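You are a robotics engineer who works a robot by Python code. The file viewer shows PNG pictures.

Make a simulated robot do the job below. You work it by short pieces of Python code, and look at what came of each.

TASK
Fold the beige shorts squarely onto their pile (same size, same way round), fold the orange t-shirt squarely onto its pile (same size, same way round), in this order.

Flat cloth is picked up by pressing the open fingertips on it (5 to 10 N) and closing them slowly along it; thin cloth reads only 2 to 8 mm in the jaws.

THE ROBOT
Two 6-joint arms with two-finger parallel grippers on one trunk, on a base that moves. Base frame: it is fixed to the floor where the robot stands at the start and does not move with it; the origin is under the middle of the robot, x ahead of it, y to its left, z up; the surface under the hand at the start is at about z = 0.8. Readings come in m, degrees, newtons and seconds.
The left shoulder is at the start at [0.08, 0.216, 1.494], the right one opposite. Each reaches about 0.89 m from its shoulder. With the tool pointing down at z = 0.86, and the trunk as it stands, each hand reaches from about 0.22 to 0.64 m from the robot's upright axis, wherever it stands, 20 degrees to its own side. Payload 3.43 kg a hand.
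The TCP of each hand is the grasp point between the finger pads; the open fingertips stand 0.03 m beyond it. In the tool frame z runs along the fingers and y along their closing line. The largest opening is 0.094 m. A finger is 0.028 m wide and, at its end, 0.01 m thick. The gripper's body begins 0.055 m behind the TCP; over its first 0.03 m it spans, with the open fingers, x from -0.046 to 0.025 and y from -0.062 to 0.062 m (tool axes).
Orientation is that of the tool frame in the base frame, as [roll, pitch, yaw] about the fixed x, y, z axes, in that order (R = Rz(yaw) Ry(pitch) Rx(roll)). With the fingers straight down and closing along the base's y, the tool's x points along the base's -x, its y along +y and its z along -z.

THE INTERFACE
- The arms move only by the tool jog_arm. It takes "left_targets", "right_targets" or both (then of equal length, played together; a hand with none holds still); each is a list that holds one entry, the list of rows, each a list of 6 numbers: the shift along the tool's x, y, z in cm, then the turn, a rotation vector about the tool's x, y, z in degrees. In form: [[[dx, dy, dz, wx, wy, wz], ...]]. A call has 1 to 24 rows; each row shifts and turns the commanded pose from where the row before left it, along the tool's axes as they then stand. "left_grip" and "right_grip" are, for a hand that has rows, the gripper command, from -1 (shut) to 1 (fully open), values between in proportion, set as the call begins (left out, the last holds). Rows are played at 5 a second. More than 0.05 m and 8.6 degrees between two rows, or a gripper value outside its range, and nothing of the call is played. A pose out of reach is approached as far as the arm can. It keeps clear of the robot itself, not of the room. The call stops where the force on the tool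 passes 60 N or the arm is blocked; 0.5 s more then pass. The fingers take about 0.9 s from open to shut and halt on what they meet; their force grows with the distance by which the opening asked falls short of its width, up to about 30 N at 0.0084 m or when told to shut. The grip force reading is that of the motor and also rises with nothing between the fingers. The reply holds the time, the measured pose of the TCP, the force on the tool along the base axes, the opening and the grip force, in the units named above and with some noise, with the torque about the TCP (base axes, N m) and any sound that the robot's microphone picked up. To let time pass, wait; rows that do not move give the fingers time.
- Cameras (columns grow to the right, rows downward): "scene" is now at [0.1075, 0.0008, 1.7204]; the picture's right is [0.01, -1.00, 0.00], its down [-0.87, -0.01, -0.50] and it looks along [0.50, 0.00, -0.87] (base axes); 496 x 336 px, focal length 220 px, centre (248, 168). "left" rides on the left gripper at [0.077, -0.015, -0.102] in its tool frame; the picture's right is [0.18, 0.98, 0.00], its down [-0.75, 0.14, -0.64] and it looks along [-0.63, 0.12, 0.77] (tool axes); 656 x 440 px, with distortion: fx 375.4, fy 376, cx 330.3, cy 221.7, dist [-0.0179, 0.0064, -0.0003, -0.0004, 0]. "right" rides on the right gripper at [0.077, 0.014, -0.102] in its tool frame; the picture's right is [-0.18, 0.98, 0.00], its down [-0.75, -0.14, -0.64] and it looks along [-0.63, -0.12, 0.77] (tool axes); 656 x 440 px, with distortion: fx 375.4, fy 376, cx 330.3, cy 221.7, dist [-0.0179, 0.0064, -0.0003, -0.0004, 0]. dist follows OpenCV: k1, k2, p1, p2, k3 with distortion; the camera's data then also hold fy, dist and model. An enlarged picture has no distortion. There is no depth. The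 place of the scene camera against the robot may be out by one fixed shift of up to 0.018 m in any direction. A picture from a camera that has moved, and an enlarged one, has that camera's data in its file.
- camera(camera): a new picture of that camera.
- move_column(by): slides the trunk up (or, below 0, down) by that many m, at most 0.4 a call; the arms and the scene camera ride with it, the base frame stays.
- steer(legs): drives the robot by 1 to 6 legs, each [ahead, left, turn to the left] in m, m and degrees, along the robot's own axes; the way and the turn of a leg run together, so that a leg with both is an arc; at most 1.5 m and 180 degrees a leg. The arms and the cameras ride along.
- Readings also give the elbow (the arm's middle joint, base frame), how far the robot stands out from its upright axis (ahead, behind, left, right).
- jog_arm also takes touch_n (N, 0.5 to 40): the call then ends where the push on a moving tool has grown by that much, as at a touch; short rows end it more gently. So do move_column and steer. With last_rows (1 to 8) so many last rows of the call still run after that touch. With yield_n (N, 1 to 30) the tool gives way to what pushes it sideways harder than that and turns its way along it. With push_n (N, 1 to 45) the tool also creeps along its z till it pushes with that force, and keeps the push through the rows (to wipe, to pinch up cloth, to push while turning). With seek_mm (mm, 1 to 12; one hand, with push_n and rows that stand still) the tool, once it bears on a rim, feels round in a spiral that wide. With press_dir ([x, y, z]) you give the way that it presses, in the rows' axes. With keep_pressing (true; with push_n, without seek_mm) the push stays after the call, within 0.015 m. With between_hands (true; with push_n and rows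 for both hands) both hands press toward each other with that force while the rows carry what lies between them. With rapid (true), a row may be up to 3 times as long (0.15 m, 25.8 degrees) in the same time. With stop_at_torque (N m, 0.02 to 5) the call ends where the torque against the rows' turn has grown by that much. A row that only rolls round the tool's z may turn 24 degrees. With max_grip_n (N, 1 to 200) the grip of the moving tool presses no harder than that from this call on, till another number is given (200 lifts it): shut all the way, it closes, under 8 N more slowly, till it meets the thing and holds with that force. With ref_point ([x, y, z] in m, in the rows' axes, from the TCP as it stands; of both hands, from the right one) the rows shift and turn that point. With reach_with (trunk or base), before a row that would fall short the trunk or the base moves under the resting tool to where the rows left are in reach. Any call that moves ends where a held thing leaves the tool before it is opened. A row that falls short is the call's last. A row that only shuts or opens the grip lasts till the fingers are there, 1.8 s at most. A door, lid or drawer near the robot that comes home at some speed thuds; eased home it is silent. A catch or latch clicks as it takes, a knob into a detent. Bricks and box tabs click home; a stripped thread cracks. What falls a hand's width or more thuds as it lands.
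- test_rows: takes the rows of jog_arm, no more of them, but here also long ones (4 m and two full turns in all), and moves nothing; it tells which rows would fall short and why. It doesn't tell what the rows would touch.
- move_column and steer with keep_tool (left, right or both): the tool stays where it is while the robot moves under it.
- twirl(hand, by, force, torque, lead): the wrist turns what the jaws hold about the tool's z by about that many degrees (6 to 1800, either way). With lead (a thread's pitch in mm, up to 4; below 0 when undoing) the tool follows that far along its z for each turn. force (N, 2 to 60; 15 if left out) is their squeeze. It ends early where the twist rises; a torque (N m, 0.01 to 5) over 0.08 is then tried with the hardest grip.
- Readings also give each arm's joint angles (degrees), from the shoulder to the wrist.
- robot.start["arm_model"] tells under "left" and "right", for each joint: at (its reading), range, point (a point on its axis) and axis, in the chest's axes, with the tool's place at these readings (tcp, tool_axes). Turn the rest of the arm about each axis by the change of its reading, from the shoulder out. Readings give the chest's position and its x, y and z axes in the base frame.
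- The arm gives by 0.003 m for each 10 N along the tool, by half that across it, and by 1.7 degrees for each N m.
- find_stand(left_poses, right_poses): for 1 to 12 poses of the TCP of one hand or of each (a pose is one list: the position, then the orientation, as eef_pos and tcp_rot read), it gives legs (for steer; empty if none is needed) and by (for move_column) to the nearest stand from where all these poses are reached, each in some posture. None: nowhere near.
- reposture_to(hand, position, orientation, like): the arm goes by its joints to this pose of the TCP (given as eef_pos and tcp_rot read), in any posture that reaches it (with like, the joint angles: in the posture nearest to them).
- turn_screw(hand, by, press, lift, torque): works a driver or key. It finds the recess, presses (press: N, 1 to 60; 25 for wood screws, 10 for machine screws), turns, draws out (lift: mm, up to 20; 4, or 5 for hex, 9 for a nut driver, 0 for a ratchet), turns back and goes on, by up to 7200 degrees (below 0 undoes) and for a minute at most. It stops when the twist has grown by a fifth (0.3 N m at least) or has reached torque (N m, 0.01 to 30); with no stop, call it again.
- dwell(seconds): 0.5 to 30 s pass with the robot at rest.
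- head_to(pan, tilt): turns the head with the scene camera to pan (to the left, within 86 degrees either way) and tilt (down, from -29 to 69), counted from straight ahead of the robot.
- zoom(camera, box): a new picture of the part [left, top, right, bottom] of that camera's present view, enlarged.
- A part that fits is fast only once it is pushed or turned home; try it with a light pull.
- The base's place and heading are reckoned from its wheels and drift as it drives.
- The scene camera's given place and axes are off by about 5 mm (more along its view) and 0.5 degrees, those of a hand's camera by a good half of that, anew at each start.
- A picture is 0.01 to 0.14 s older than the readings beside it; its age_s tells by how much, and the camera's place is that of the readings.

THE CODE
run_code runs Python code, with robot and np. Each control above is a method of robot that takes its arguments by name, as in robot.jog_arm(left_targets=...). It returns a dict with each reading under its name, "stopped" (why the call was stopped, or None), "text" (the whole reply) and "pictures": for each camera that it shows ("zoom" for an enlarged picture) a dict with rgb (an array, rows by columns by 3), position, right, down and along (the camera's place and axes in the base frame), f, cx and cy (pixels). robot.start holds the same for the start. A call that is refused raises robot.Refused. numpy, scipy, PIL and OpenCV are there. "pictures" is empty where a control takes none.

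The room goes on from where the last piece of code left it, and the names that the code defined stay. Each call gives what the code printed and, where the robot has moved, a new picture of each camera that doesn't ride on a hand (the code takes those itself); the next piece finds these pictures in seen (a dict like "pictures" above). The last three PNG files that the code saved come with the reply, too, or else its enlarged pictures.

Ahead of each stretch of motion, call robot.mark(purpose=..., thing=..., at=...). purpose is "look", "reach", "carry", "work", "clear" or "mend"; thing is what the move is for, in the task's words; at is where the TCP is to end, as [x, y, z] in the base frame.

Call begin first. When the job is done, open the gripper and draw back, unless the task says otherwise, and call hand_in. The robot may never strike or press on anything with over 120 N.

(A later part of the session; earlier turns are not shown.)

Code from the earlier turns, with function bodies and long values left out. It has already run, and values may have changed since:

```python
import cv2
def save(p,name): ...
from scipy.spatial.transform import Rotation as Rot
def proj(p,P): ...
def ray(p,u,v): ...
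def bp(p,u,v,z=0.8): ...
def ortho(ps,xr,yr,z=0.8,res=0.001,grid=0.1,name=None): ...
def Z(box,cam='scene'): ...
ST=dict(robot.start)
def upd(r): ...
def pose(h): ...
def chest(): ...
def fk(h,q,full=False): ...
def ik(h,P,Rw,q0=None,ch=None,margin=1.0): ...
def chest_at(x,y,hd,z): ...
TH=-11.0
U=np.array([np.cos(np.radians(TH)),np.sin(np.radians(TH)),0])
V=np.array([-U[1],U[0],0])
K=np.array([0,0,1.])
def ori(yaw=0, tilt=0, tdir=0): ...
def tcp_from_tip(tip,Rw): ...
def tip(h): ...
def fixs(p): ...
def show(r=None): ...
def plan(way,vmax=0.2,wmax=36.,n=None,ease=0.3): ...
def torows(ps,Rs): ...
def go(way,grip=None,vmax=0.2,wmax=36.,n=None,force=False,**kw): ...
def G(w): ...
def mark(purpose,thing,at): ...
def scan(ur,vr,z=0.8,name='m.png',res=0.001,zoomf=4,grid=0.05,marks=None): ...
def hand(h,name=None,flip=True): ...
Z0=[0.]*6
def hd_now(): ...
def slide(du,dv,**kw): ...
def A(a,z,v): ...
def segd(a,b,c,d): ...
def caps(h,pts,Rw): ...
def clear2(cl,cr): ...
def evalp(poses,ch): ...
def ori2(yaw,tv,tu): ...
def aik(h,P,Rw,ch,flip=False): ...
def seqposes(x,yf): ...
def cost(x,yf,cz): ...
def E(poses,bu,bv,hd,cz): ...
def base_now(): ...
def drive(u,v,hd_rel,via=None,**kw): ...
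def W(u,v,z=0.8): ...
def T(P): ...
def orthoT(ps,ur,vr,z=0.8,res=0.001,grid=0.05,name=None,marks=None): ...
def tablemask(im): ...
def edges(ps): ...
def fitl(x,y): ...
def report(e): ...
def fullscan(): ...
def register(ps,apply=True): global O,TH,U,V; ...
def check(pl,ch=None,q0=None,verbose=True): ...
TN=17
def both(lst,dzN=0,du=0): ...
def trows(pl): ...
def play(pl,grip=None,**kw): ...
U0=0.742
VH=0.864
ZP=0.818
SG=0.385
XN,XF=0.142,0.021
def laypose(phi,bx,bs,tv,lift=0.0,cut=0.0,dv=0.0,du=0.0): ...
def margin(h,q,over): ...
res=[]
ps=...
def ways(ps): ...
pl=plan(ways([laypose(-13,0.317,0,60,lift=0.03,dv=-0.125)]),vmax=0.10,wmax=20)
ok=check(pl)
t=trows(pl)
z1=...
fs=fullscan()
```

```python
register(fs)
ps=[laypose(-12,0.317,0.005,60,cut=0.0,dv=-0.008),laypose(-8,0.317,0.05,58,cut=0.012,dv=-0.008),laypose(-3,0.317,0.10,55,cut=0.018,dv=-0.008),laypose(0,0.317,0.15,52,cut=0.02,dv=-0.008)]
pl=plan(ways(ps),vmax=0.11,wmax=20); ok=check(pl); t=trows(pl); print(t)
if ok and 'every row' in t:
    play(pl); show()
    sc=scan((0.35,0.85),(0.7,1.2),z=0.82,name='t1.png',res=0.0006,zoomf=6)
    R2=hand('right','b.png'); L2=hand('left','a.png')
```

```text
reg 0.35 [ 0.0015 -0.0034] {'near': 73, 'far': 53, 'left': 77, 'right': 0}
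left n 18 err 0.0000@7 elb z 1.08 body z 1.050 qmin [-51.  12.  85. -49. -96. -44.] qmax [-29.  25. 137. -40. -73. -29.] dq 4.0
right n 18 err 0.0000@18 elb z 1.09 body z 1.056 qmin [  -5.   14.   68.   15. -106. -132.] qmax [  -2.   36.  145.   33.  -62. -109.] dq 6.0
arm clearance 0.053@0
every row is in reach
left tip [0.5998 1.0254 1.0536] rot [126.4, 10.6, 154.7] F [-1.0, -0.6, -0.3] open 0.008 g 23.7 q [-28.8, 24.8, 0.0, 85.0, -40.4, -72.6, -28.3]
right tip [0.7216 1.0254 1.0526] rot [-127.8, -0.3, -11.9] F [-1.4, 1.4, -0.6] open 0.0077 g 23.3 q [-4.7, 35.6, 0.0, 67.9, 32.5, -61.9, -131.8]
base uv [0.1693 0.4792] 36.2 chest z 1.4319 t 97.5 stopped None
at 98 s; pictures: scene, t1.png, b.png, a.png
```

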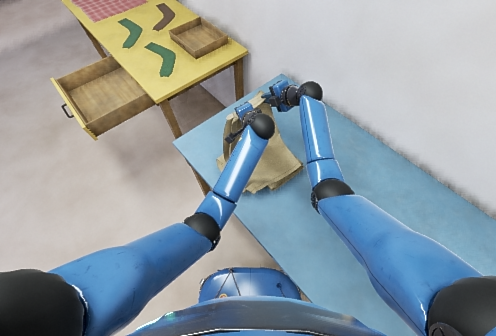

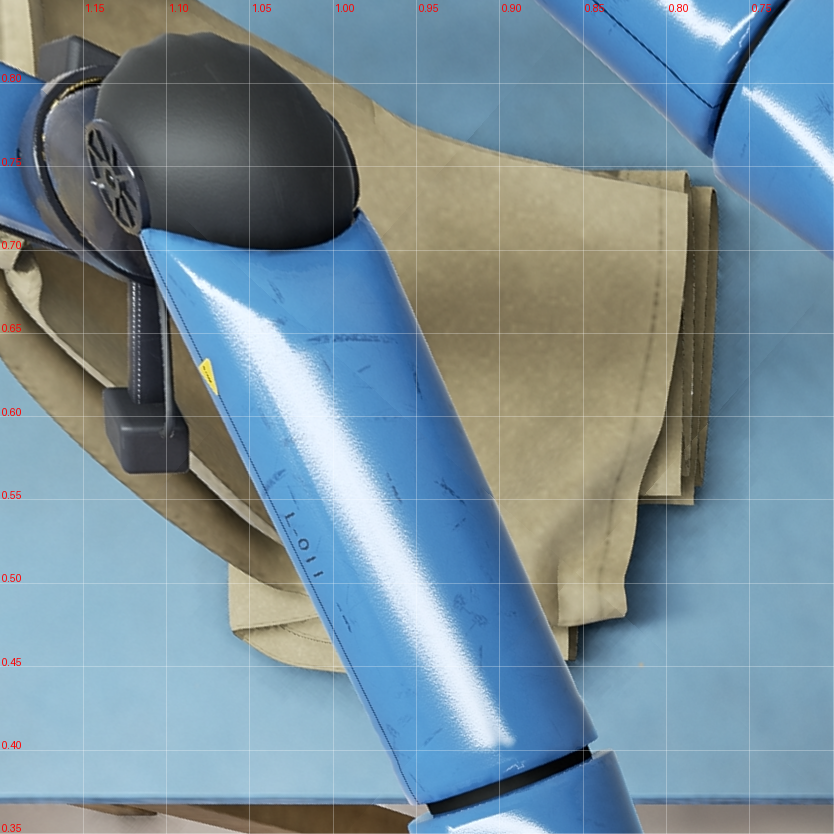

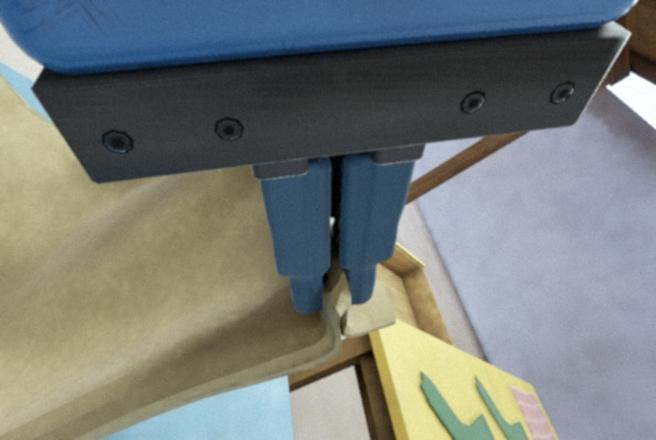

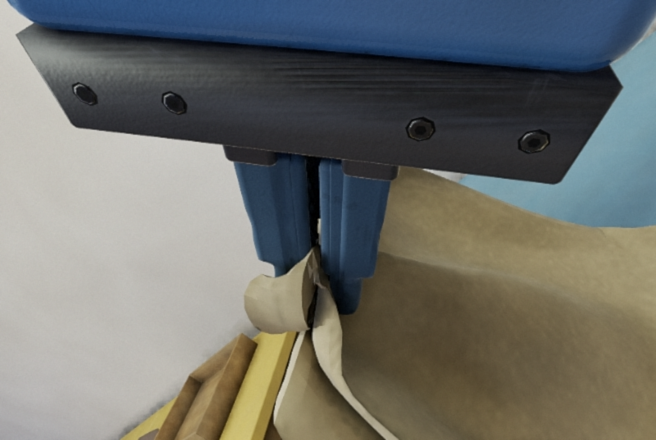

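```python
def two(uN_,vN,zN,uF_,vF,zF,tv,yaw=0):
    Rz=Rot.from_euler('z',yaw,degrees=True)
    return {'left':(W(uN_,vN,zN),Rz*ori2(0,tv,TN)),'right':(W(uF_,vF,zF),Rz*ori2(180,tv,0))}
pl=plan(ways([two(0.55,1.072,1.058,0.670,1.088,1.062,58,5)]),vmax=0.08,wmax=20); ok=check(pl); t=trows(pl); print(t)
if ok and 'every row' in t:
    play(pl); show()
    sc=scan((0.35,0.85),(0.7,1.2),z=0.82,name='t1.png',res=0.0006,zoomf=6)
    L2=hand('left','a.png')
```

```text
left n 7 err 0.0000@5 elb z 1.11 body z 1.045 qmin [-29.  21.  85. -46. -73. -28.] qmax [-24.  25.  88. -40. -70. -28.] dq 1.0
right n 7 err 0.0000@4 elb z 1.16 body z 1.054 qmin [ -10.   36.   58.   33.  -62. -138.] qmax [  -5.   40.   68.   39.  -53. -132.] dq 2.0
arm clearance 0.053@5
every row is in reach
left tip [0.5493 1.0718 1.058 ] rot [121.1, 8.8, 158.7] F [-0.6, -0.9, -0.3] open 0.008 g 23.9 q [-24.2, 21.1, 0.0, 88.3, -45.5, -70.4, -28.4]
right tip [0.6694 1.0886 1.0626] rot [-122.4, 0.3, -6.5] F [1.5, 0.5, -1.3] open 0.0077 g 23.6 q [-10.3, 40.4, 0.0, 57.8, 39.2, -53.9, -137.4]
base uv [0.1692 0.4791] 36.2 chest z 1.4319 t 99.8 stopped None
at 101 s; pictures: scene, t1.png, a.png
```

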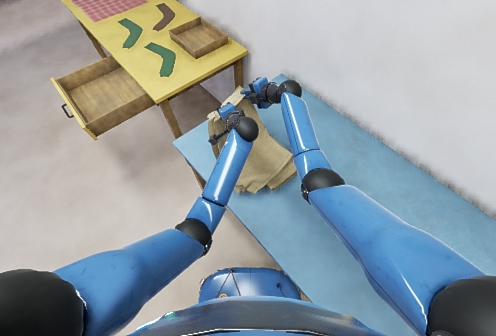

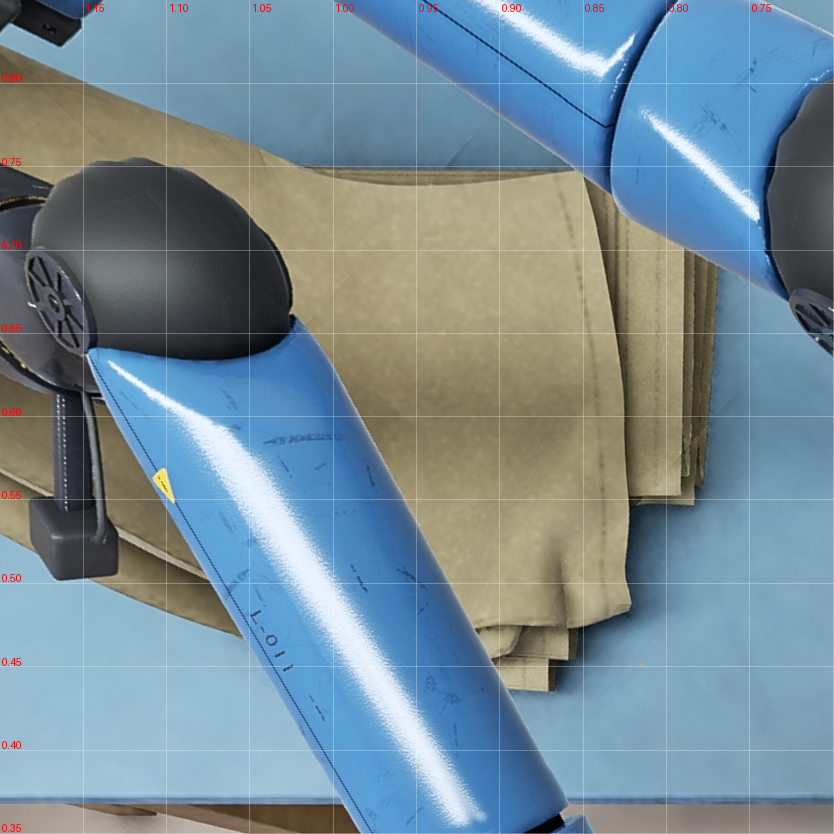

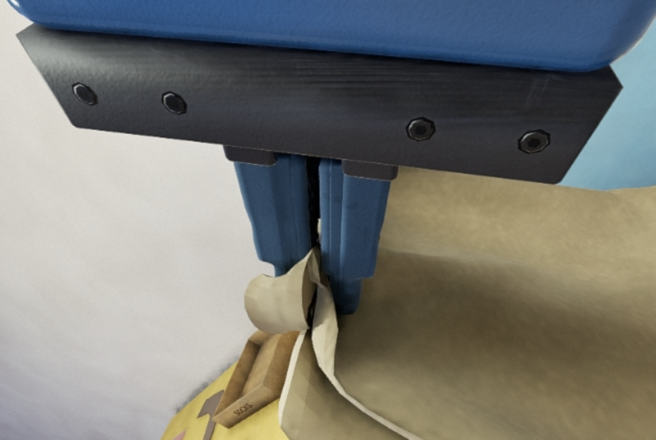

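```python
z=Z([238,168,278,196]); save(cv2.resize(z['rgb'],None,fx=2,fy=2,interpolation=cv2.INTER_CUBIC),'z1.png')
z=Z([195,95,255,165]); save(cv2.resize(z['rgb'],None,fx=2,fy=2,interpolation=cv2.INTER_CUBIC),'z2.png')
```

```text
at 101 s; pictures: z1.png, z2.png
```

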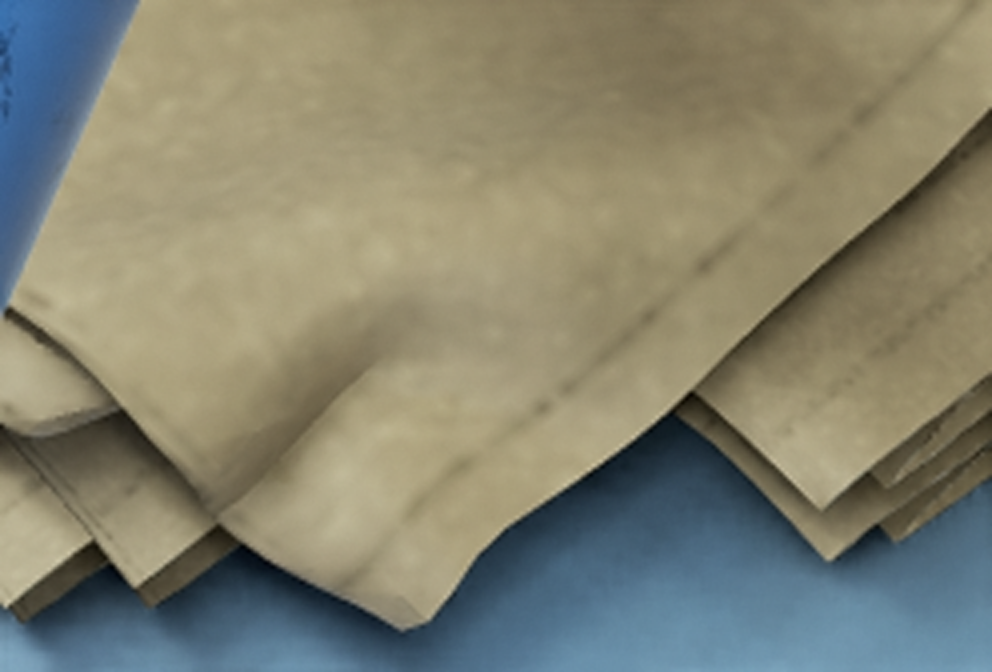

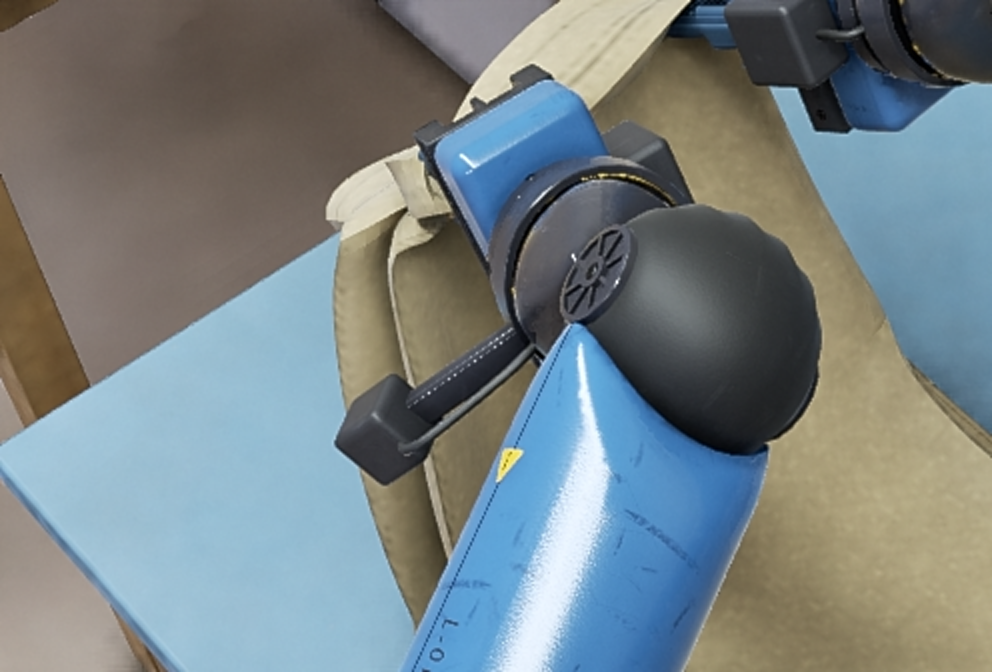

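```python
mark('mend','beige shorts',W(0.58,1.10,1.07))
ps=[laypose(-7,0.317,0.06,58,cut=0.02,dv=0.04,du=-0.025),laypose(-13,0.317,0,62,lift=0.045,dv=0.005,du=-0.022)]
pl=plan(ways(ps),vmax=0.16,wmax=25); ok=check(pl); t=trows(pl); print(t)
if ok and 'every row' in t:
    play(pl); show()
    z1=fixs(Z([215,110,335,210])); save(cv2.resize(z1['rgb'],None,fx=2,fy=2,interpolation=cv2.INTER_CUBIC),'z1.png')
```

```text
left n 14 err 0.0000@0 elb z 1.09 body z 1.045 qmin [-49.  13.  88. -49. -97. -48.] qmax [-24.  21. 141. -38. -70. -28.] dq 5.0
right n 14 err 0.0000@14 elb z 1.10 body z 1.056 qmin [ -10.   20.   58.   12. -105. -137.] qmax [  -8.   40.  146.   39.  -54. -107.] dq 10.0
arm clearance 0.053@3
every row is in reach
left tip [0.4857 0.8502 1.2776] rot [113.5, 20.3, 139.4] F [-2.1, -1.3, -0.8] open 0.008 g 24.1 q [-49.4, 14.8, 0.0, 141.1, -49.0, -96.8, -48.6]
right tip [0.5995 0.8227 1.3025] rot [-117.7, -12.9, -25.2] F [0.8, -0.2, -1.8] open 0.0077 g 23.5 q [-9.7, 21.3, 0.0, 145.9, 11.2, -104.4, -107.2]
base uv [0.1692 0.4791] 36.2 chest z 1.4319 t 103.8 stopped None
at 104 s; pictures: scene, z1.png
```

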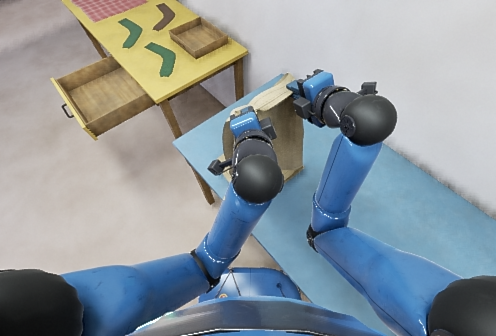

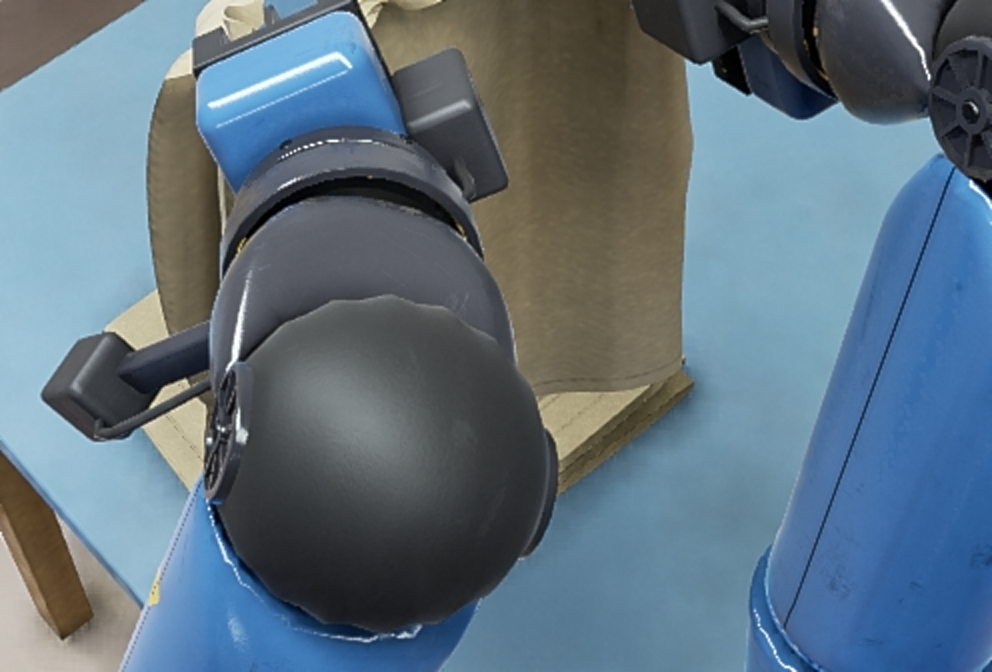

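```python
mark('carry','beige shorts',W(0.58,1.09,1.07))
du=-0.02
ps=[laypose(-13,0.317,0,62,lift=0.008,dv=0.008,du=du),laypose(-12,0.317,0.012,60,dv=0.04,du=du),laypose(-8,0.317,0.05,58,cut=0.012,dv=0.05,du=du),laypose(-3,0.317,0.10,57,cut=0.018,dv=0.055,du=du),laypose(0,0.317,0.15,56,cut=0.02,dv=0.056,du=du)]
pl=plan(ways(ps),vmax=0.11,wmax=20); ok=check(pl); t=trows(pl); print(t)
if ok and 'every row' in t:
    play(pl); show()
    sc=scan((0.35,0.85),(0.7,1.2),z=0.82,name='t1.png',res=0.0006,zoomf=6)
    L2=hand('left','a.png')
```

```text
left n 20 err 0.0000@7 elb z 1.08 body z 1.043 qmin [-49.   8.  82. -49. -97. -49.] qmax [-22.  25. 141. -38. -65. -32.] dq 4.0
right n 20 err 0.0000@6 elb z 1.09 body z 1.049 qmin [ -12.   15.   53.   10. -104. -134.] qmax [  -8.   43.  146.   36.  -50. -107.] dq 8.0
arm clearance 0.051@0
every row is in reach
left tip [0.5806 1.0901 1.0539] rot [122.7, 9.7, 153.9] F [-1.8, -1.7, 0.4] open 0.008 g 23.8 q [-21.9, 25.0, 0.0, 82.6, -40.0, -64.8, -32.1]
right tip [0.7001 1.0898 1.0541] rot [-124.0, -0.3, -11.3] F [1.1, 0.9, -1.3] open 0.0077 g 23.1 q [-9.4, 42.7, 0.0, 53.1, 35.6, -50.4, -134.7]
base uv [0.1693 0.4792] 36.2 chest z 1.4319 t 111.1 stopped None
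at 112 s; pictures: scene, t1.png, a.png
```

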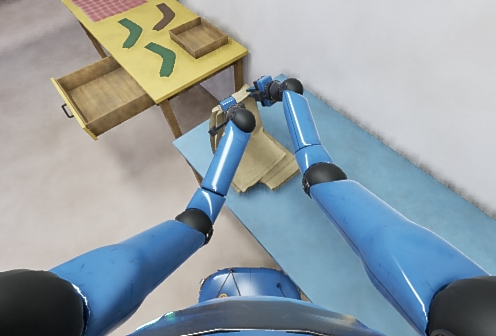

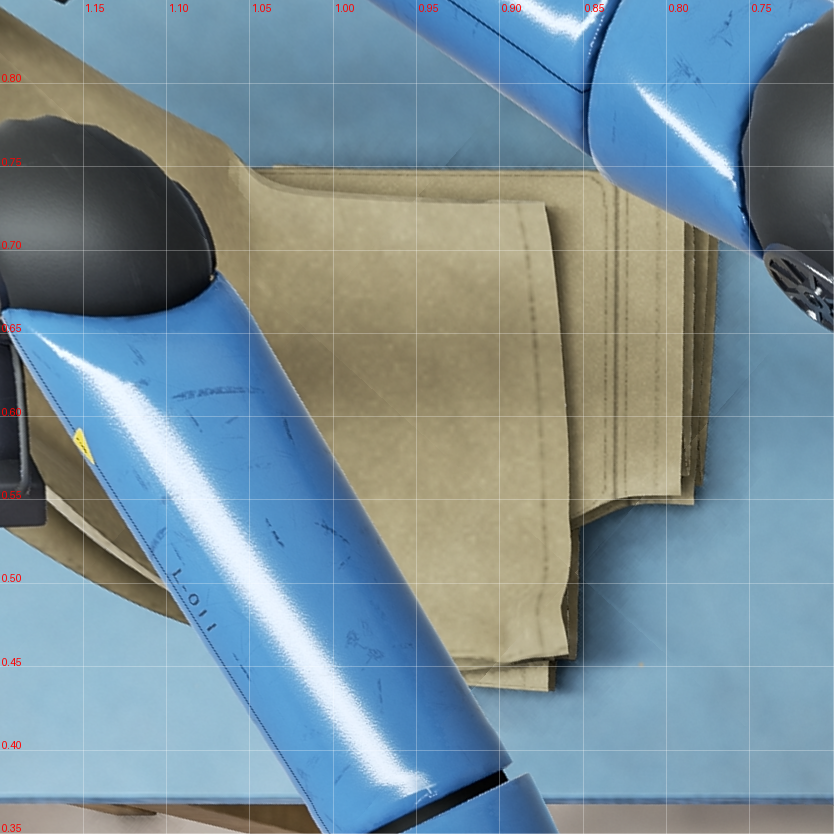

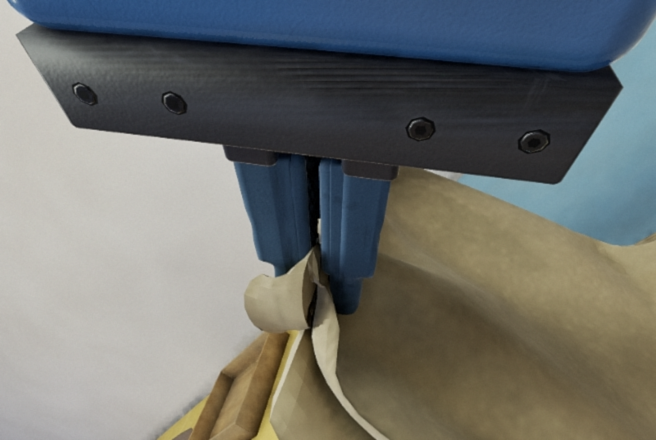

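```python
z=Z([226,172,266,199]); save(cv2.resize(z['rgb'],None,fx=2,fy=2,interpolation=cv2.INTER_CUBIC),'z1.png')
```

```text
at 112 s; pictures: z1.png
```

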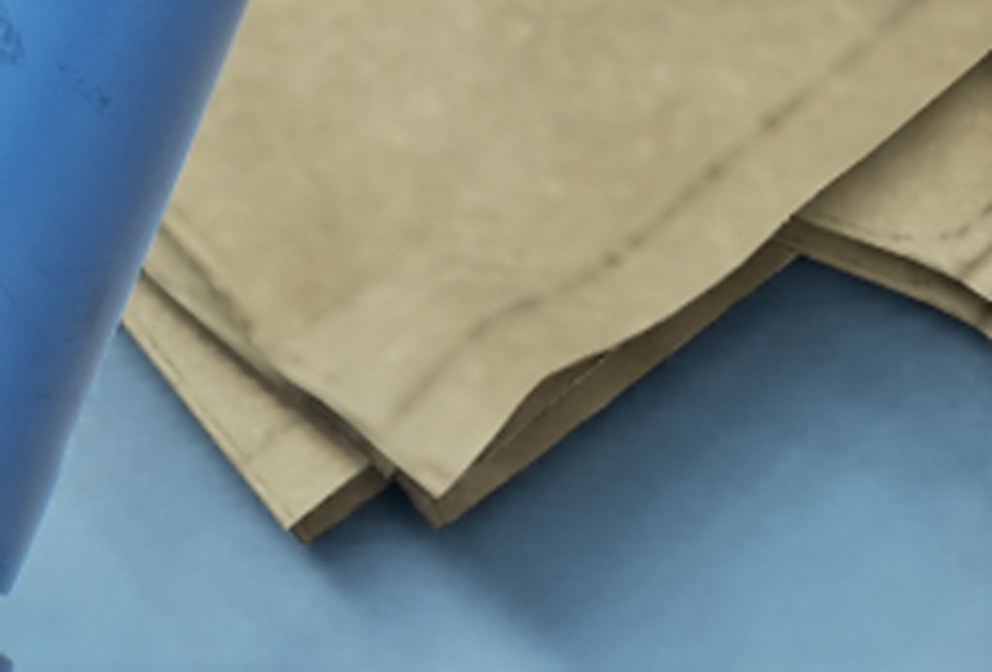

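```python
mark('work','beige shorts',W(0.603,0.89,0.87))
r=upd(robot.move_column(by=-0.05))
ps=[two(0.595,1.045,0.988,0.716,1.045,0.986,54),two(0.602,0.975,0.942,0.723,0.975,0.94,50),two(0.603,0.918,0.877,0.724,0.918,0.875,48)]
pl=plan(ways(ps),vmax=0.11,wmax=20); ok=check(pl); t=trows(pl); print(t)
if ok and 'every row' in t:
    play(pl); show()
    sc=scan((0.35,0.85),(0.7,1.2),z=0.83,name='t1.png',res=0.0006,zoomf=6)
    L2=hand('left','a.png'); R2=hand('right','b.png')
```

```text
left n 12 err 0.0000@7 elb z 1.05 body z 0.880 qmin [-40.  20.  72. -45. -71. -32.] qmax [-22.  25.  82. -40. -65.  -7.] dq 3.0
right n 12 err 0.0000@9 elb z 1.06 body z 0.886 qmin [  -9.   22.   53.   35.  -61. -145.] qmax [   3.   43.   71.   37.  -50. -135.] dq 3.0
arm clearance 0.052@12
every row is in reach
left tip [0.6018 0.9179 0.8763] rot [130.6, 11.2, 155.5] F [-1.1, -0.3, 0.6] open 0.008 g 23.9 q [-40.0, 19.9, 0.0, 71.8, -45.7, -68.4, -7.2]
right tip [0.7224 0.918  0.8751] rot [-131.9, 0.4, -11.7] F [2.6, 2.1, -0.7] open 0.0077 g 23.8 q [2.5, 21.8, 0.0, 69.9, 37.5, -59.5, -144.4]
base uv [0.1693 0.4792] 36.2 chest z 1.3822 t 116.2 stopped None
at 116 s; pictures: scene, t1.png, a.png, b.png
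```

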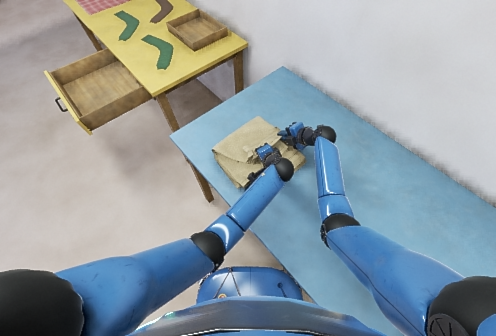

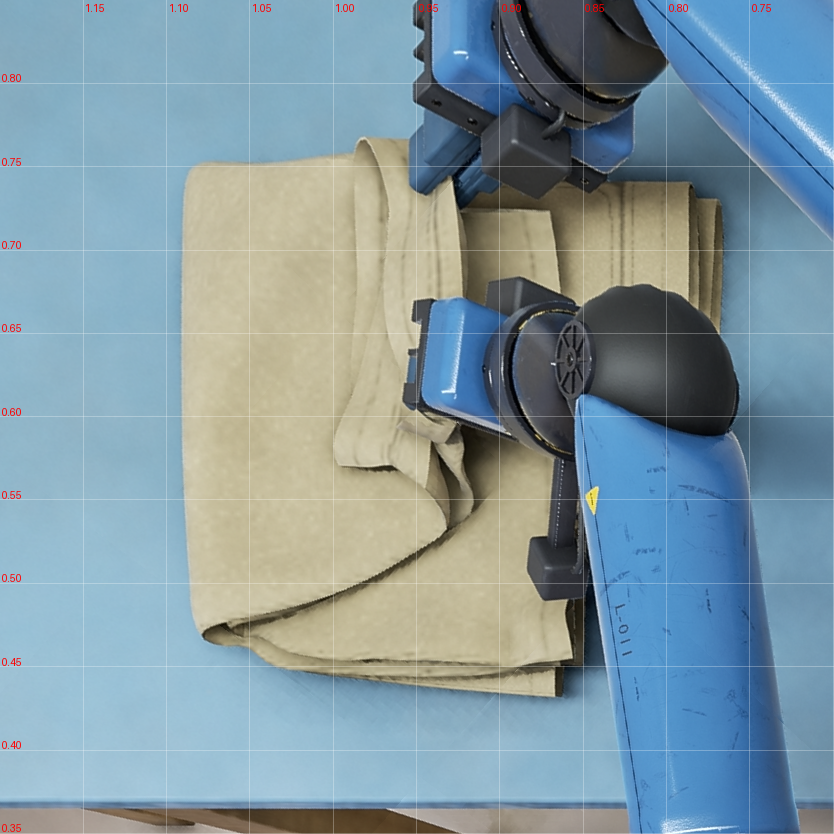

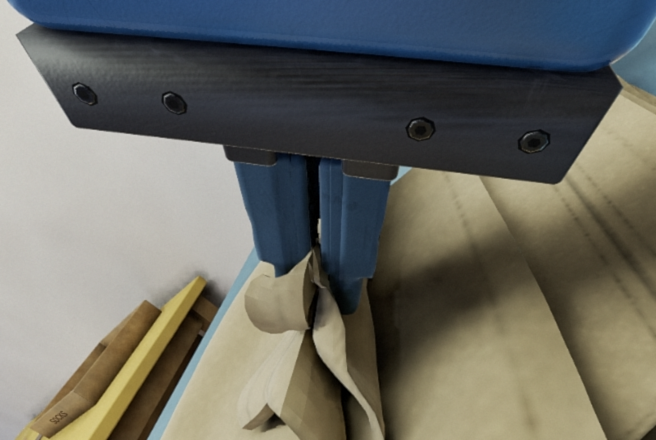

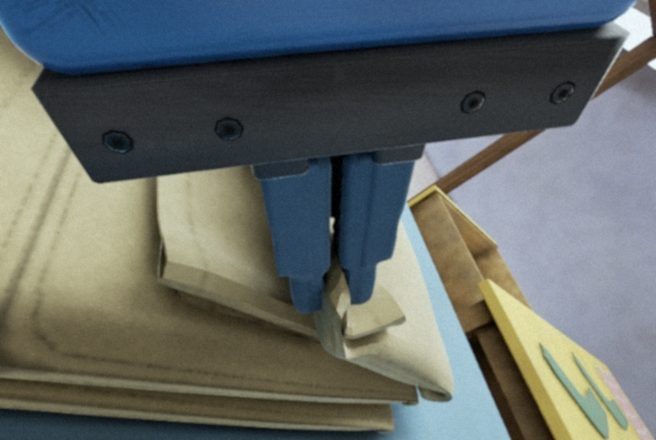

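```python
ps=[two(0.602,0.875,0.853,0.723,0.875,0.851,42)]
pl=plan(ways(ps),vmax=0.08,wmax=20); ok=check(pl); t=trows(pl); print(t)
if ok and 'every row' in t:
    play(pl); show()
    sc=scan((0.35,0.85),(0.7,1.2),z=0.83,name='t1.png',res=0.0006,zoomf=6)
    L2=hand('left','a.png'); R2=hand('right','b.png')
```

```text
left n 5 err 0.0000@0 elb z 1.05 body z 0.866 qmin [-43.  20.  71. -46. -70.  -7.] qmax [-40.  20.  72. -41. -68.  -4.] dq 1.0
right n 5 err 0.0000@0 elb z 1.05 body z 0.873 qmin [   3.   19.   70.   33.  -64. -144.] qmax [   5.   22.   73.   38.  -59. -144.] dq 1.0
arm clearance 0.046@5
every row is in reach
left tip [0.602  0.8754 0.8536] rot [136.6, 12.4, 156.8] F [-0.2, -0.6, 2.4] open 0.008 g 23.5 q [-43.1, 19.6, 0.0, 71.1, -40.8, -70.5, -4.4]
right tip [0.7235 0.8754 0.8513] rot [-138.1, -0.2, -12.0] F [-0.2, 3.5, 0.6] open 0.0077 g 23.8 q [4.5, 18.6, 0.0, 73.7, 32.2, -64.3, -143.2]
base uv [0.1693 0.4793] 36.2 chest z 1.3822 t 117.7 stopped None
at 118 s; pictures: scene, t1.png, a.png, b.png
```

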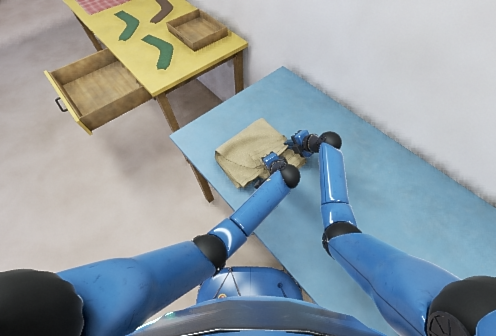

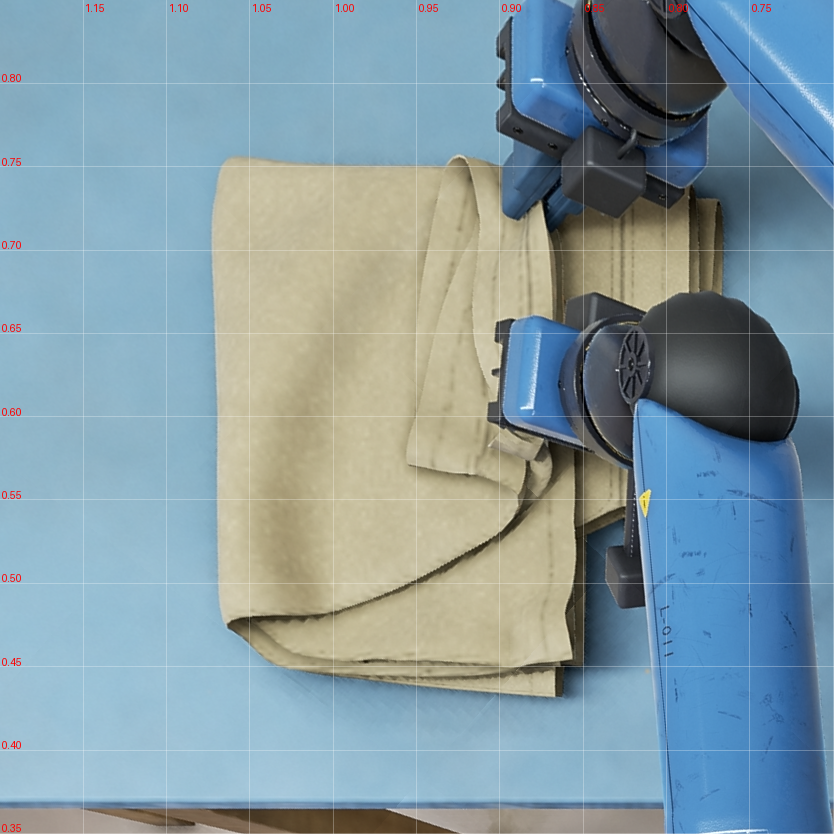

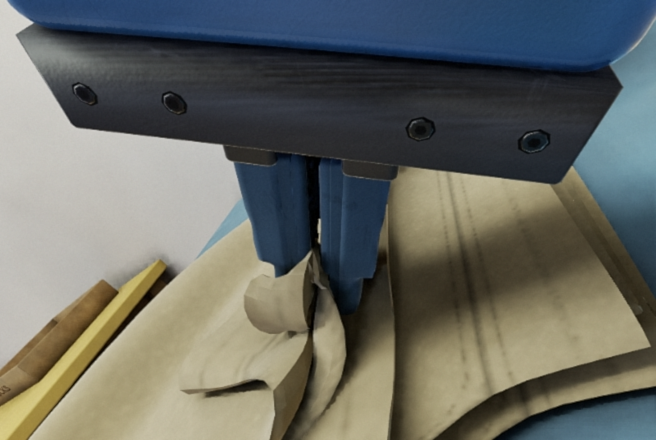

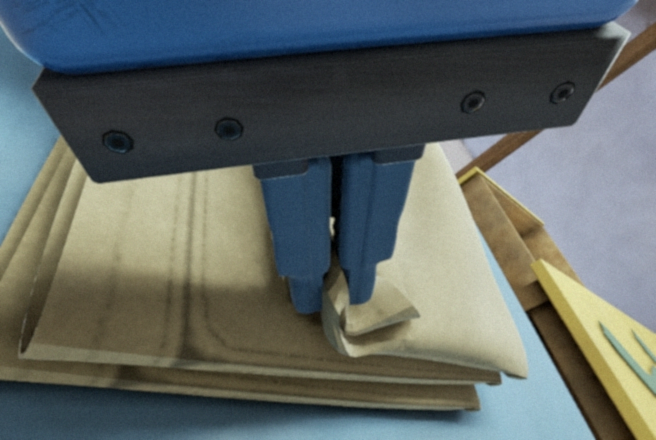

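```python
mark('clear','beige shorts',W(0.72,0.78,0.98))
go(ways([two(0.602,0.872,0.862,0.723,0.872,0.860,38)]),grip={'left':G(0.04),'right':G(0.04)},n=4)
oS=ori2(0,-3,24)
go({'left':[(W(0.598,0.85,0.905),ori2(0,30,TN))],'right':[(W(0.725,0.84,0.905),ori2(180,34,0))]},vmax=0.15)
mark('work','beige shorts',W(0.645,0.965,0.86))
go({'left':[(W(0.61,0.91,0.912),ori2(0,14,20)),(W(0.648,0.968,0.875),oS)],'right':[(W(0.72,0.72,0.96),ori2(160,25,0)),(W(0.70,0.58,1.0),ori2(125,10,10))]},grip={'left':-1},vmax=0.2); show()
sc=scan((0.35,0.85),(0.7,1.2),z=0.835,name='t1.png',res=0.0006,zoomf=6)
L2=hand('left','a.png'); orthoT([L2],(0.5,0.8),(0.75,1.15),z=0.838,res=0.0005,name='t2.png',marks=[T(tip('left'))]);
```

```text
left n 4 err 0.0000@0 elb z 1.05 body z 0.867 qmin [-43.  19.  71. -41. -73.  -8.] qmax [-42.  20.  75. -36. -70.  -4.] dq 2.0
right n 4 err 0.0000@0 elb z 1.05 body z 0.873 qmin [   4.   19.   74.   28.  -69. -143.] qmax [   5.   20.   75.   32.  -64. -140.] dq 2.0
arm clearance 0.045@0
left n 4 err 0.0000@0 elb z 1.05 body z 0.882 qmin [-42.  19.  75. -35. -83. -13.] qmax [-41.  19.  86. -26. -72.  -8.] dq 4.0
right n 4 err 0.0000@0 elb z 1.05 body z 0.888 qmin [   4.   18.   75.   25.  -82. -140.] qmax [   6.   20.   87.   28.  -69. -136.] dq 5.0
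arm clearance 0.049@0
left n 11 err 0.0000@0 elb z 1.05 body z 0.938 qmin [-42.  19.  52. -27. -83. -33.] qmax [-17.  39.  86.  15. -72. -13.] dq 7.0
right n 11 err 0.0208@11 elb z 1.02 body z 0.941 qmin [   6.    1.   88.    5. -115. -136.] qmax [ 20.  18. 133.  24. -82. -94.] dq 7.0
arm clearance 0.059@0
Traceback (most recent call last):
  File "code48", line 7, in <module>
    go({'left':[(W(0.61,0.91,0.912),ori2(0,14,20)),(W(0.648,0.968,0.875),oS)],'right':[(W(0.72,0.72,0.96),ori2(160,25,0)),(W(0.70,0.58,1.0),ori2(125,10,10))]},grip={'left':-1},vmax=0.2); show()
    ~~^^^^^^^^^^^^^^^^^^^^^^^^^^^^^^^^^^^^^^^^^^^^^^^^^^^^^^^^^^^^^^^^^^^^^^^^^^^^^^^^^^^^^^^^^^^^^^^^^^^^^^^^^^^^^^^^^^^^^^^^^^^^^^^^^^^^^^^^^^^^^^^^^^^^^^^^^^^^^^^^^^^^^^^^^^^^^^^^^^^
  File "code7", line 57, in go
    if not check(pl) and not force: raise RuntimeError('path not reachable')
                                    ^^^^^^^^^^^^^^^^^^^^^^^^^^^^^^^^^^^^^^^^
RuntimeError: path not reachable
at 120 s; pictures: scene
```

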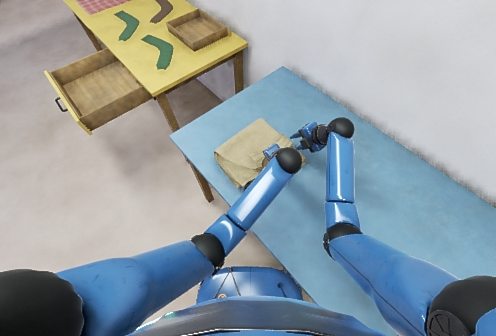

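```python
go({'left':[(W(0.61,0.91,0.912),ori2(0,14,20)),(W(0.648,0.968,0.875),oS)],'right':[(W(0.74,0.76,0.94),ori2(155,30,5)),(W(0.76,0.67,0.97),ori2(125,22,18))]},grip={'left':-1},vmax=0.2); show()
sc=scan((0.35,0.85),(0.7,1.2),z=0.835,name='t1.png',res=0.0006,zoomf=6)
L2=hand('left','a.png'); orthoT([L2],(0.5,0.8),(0.75,1.15),z=0.838,res=0.0005,name='t2.png',marks=[T(tip('left'))]);
```

```text
left n 10 err 0.0000@0 elb z 1.05 body z 0.938 qmin [-42.  19.  52. -27. -84. -33.] qmax [-17.  39.  86.  15. -72. -13.] dq 8.0
right n 10 err 0.0000@0 elb z 1.03 body z 0.941 qmin [   6.    7.   88.    8.  -98. -136.] qmax [ 16.  18. 118.  24. -82. -86.] dq 6.0
arm clearance 0.059@0
left tip [0.648  0.968  0.8742] rot [-176.5, 24.0, 169.8] F [0.4, 0.3, 0.4] open 0.0 g 23.4 q [-16.9, 38.7, 0.0, 51.8, 15.5, -71.7, -32.8]
right tip [0.7604 0.6705 0.9701] rot [-153.1, 8.5, -68.3] F [-1.1, 2.1, -0.7] open 0.0398 g 0.1 q [16.1, 6.8, 0.0, 118.0, 8.4, -97.7, -86.4]
base uv [0.1693 0.4792] 36.2 chest z 1.3822 t 122.9 stopped None
at 123 s; pictures: scene, t1.png, a.png, t2.png
```

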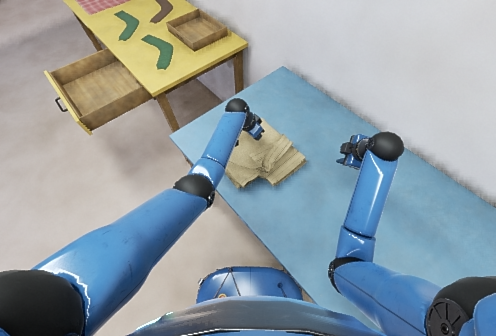

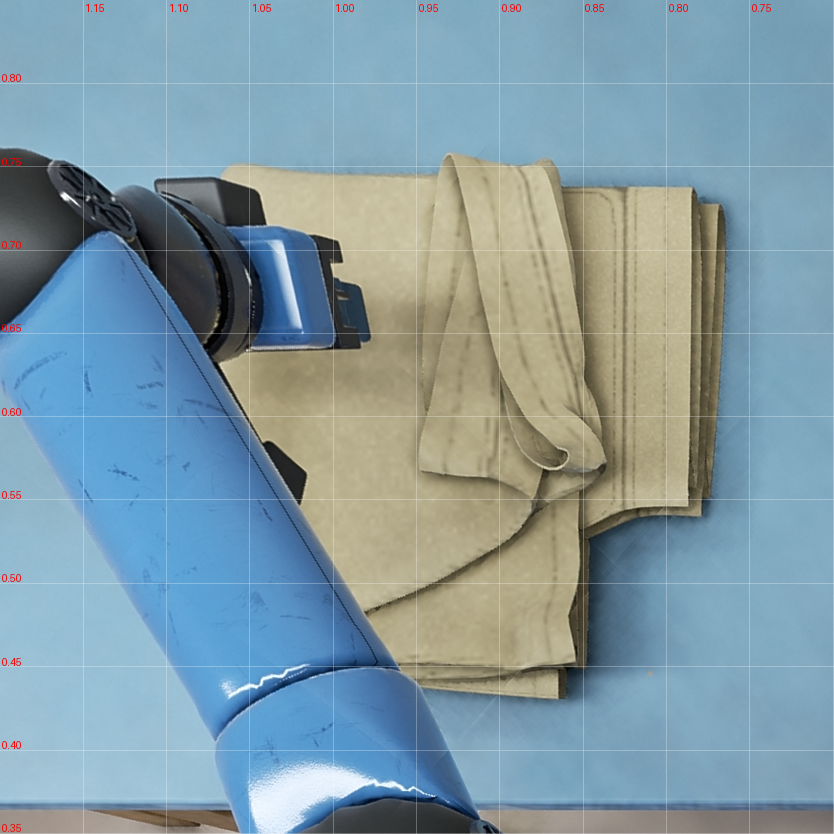

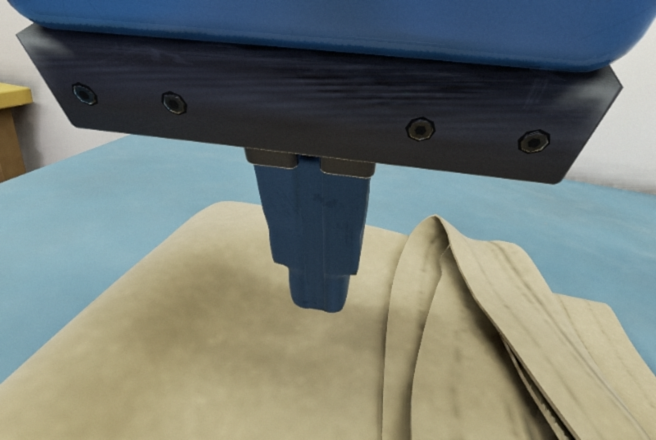

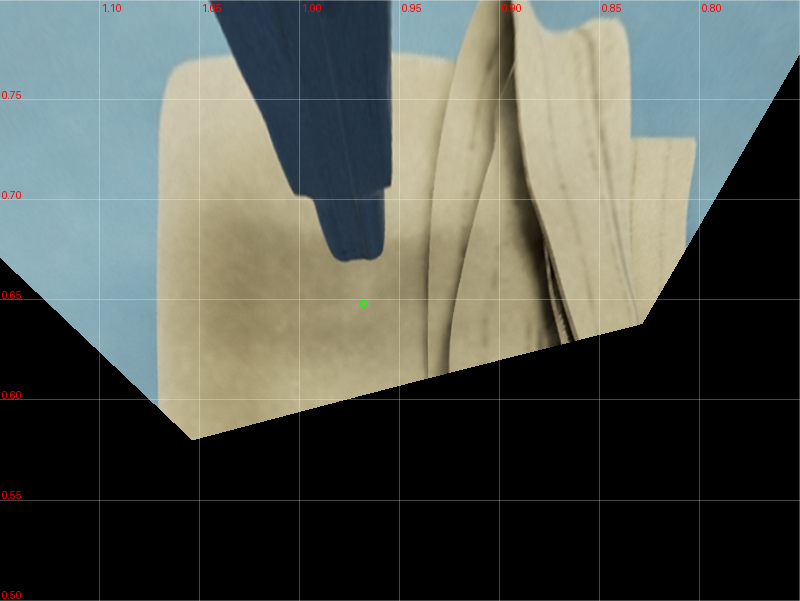

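```python
oS=ori2(0,-4.5,24)
go({'left':[(W(0.652,0.957,0.833),oS)]},vmax=0.08)
r=upd(robot.jog_arm(left_targets=[[Z0]*6],push_n=4)); show()
L2=hand('left','a.png')
for w in (0.031,0.062,0.094):
    r=upd(robot.jog_arm(left_targets=[[[0,-0.78,0,0,0,0]]*2],left_grip=G(w),push_n=4)); print(T(tip('left')).round(4),ST['left_ft_force'])
L2=hand('left','b.png')
sc=scan((0.35,0.85),(0.7,1.2),z=0.835,name='t1.png',res=0.0006,zoomf=6)
```

```text
left n 5 err 0.0000@1 elb z 1.12 body z 0.895 qmin [-18.  39.  40.  16. -72. -35.] qmax [-17.  41.  52.  18. -63. -33.] dq 4.0
arm clearance 0.241@5
left tip [0.6497 0.959  0.8452] rot [-175.3, 24.4, 170.4] F [2.3, 2.9, 5.4] open 0.0 g 23.4 q [-17.3, 39.4, 0.0, 45.2, 17.1, -66.0, -34.0]
right tip [0.7604 0.6702 0.9701] rot [-153.1, 8.5, -68.2] F [-0.1, 1.5, -2.1] open 0.0398 g 0.1 q [16.2, 6.8, 0.0, 117.9, 8.4, -97.7, -86.6]
base uv [0.1693 0.4792] 36.2 chest z 1.3821 t 125.6 stopped None
[0.6489 0.941  0.8462] [-0.3, -1.8, 6.6]
[0.6489 0.9264 0.8475] [0.3, -1.8, 5.6]
[0.6483 0.9106 0.8488] [0.7, -1.1, 3.6]
at 130 s; pictures: scene, a.png, b.png, t1.png
```

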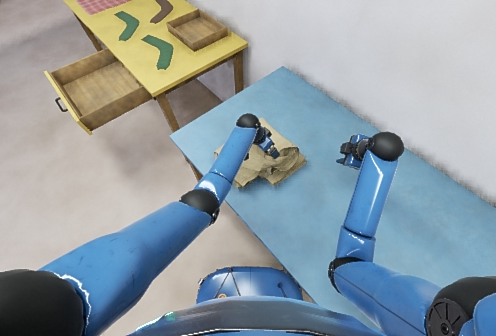

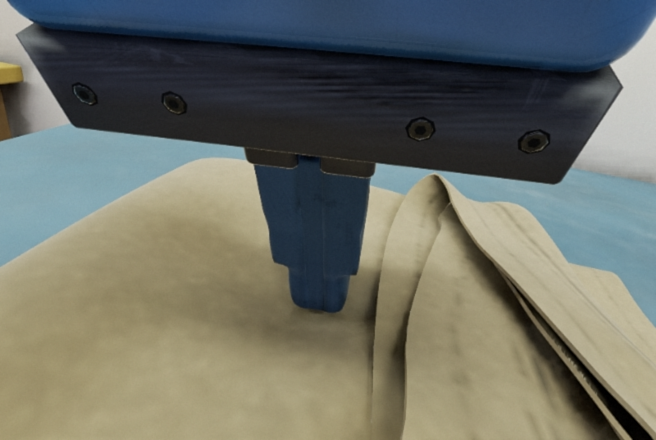

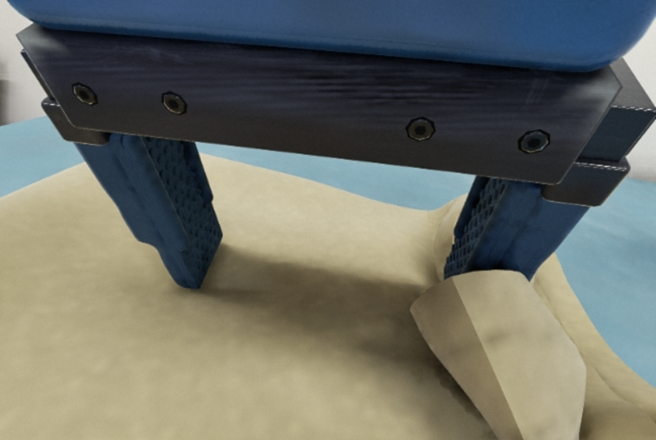

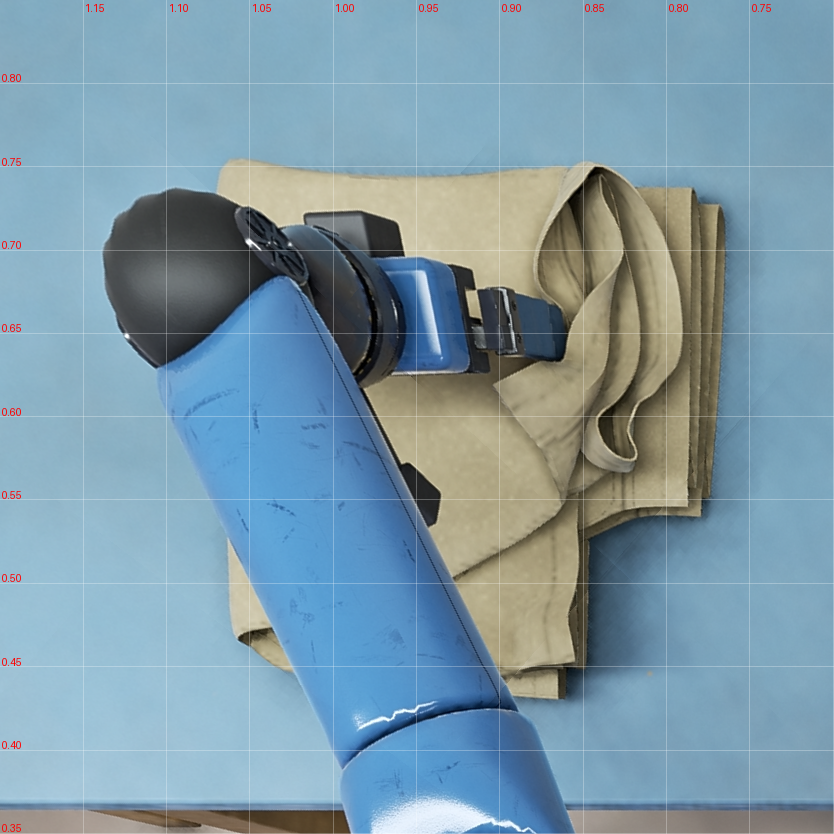

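```python
go({'left':[(W(0.647,0.904,0.852),ori2(0,-1,24)),(W(0.636,0.845,0.850),ori2(0,2,24))]},vmax=0.06); show()
L2=hand('left','b.png')
sc=scan((0.35,0.85),(0.7,1.2),z=0.84,name='t1.png',res=0.0006,zoomf=6)
```

```text
left n 8 err 0.0000@2 elb z 1.07 body z 0.912 qmin [-30.  25.  56.   6. -73. -28.] qmax [-22.  33.  72.  15. -70. -19.] dq 3.0
arm clearance 0.148@8
left tip [0.6352 0.8455 0.8483] rot [178.4, 23.9, 167.6] F [0.4, 2.4, 0.1] open 0.094 g 0.0 q [-29.9, 24.5, 0.0, 71.4, 6.3, -72.7, -19.0]
right tip [0.7605 0.6707 0.9698] rot [-153.1, 8.5, -68.1] F [0.0, 0.6, -1.1] open 0.0398 g 0.1 q [16.1, 6.8, 0.0, 117.9, 8.4, -97.7, -86.6]
base uv [0.1693 0.4792] 36.2 chest z 1.3822 t 132.0 stopped None
at 132 s; pictures: scene, b.png, t1.png
```

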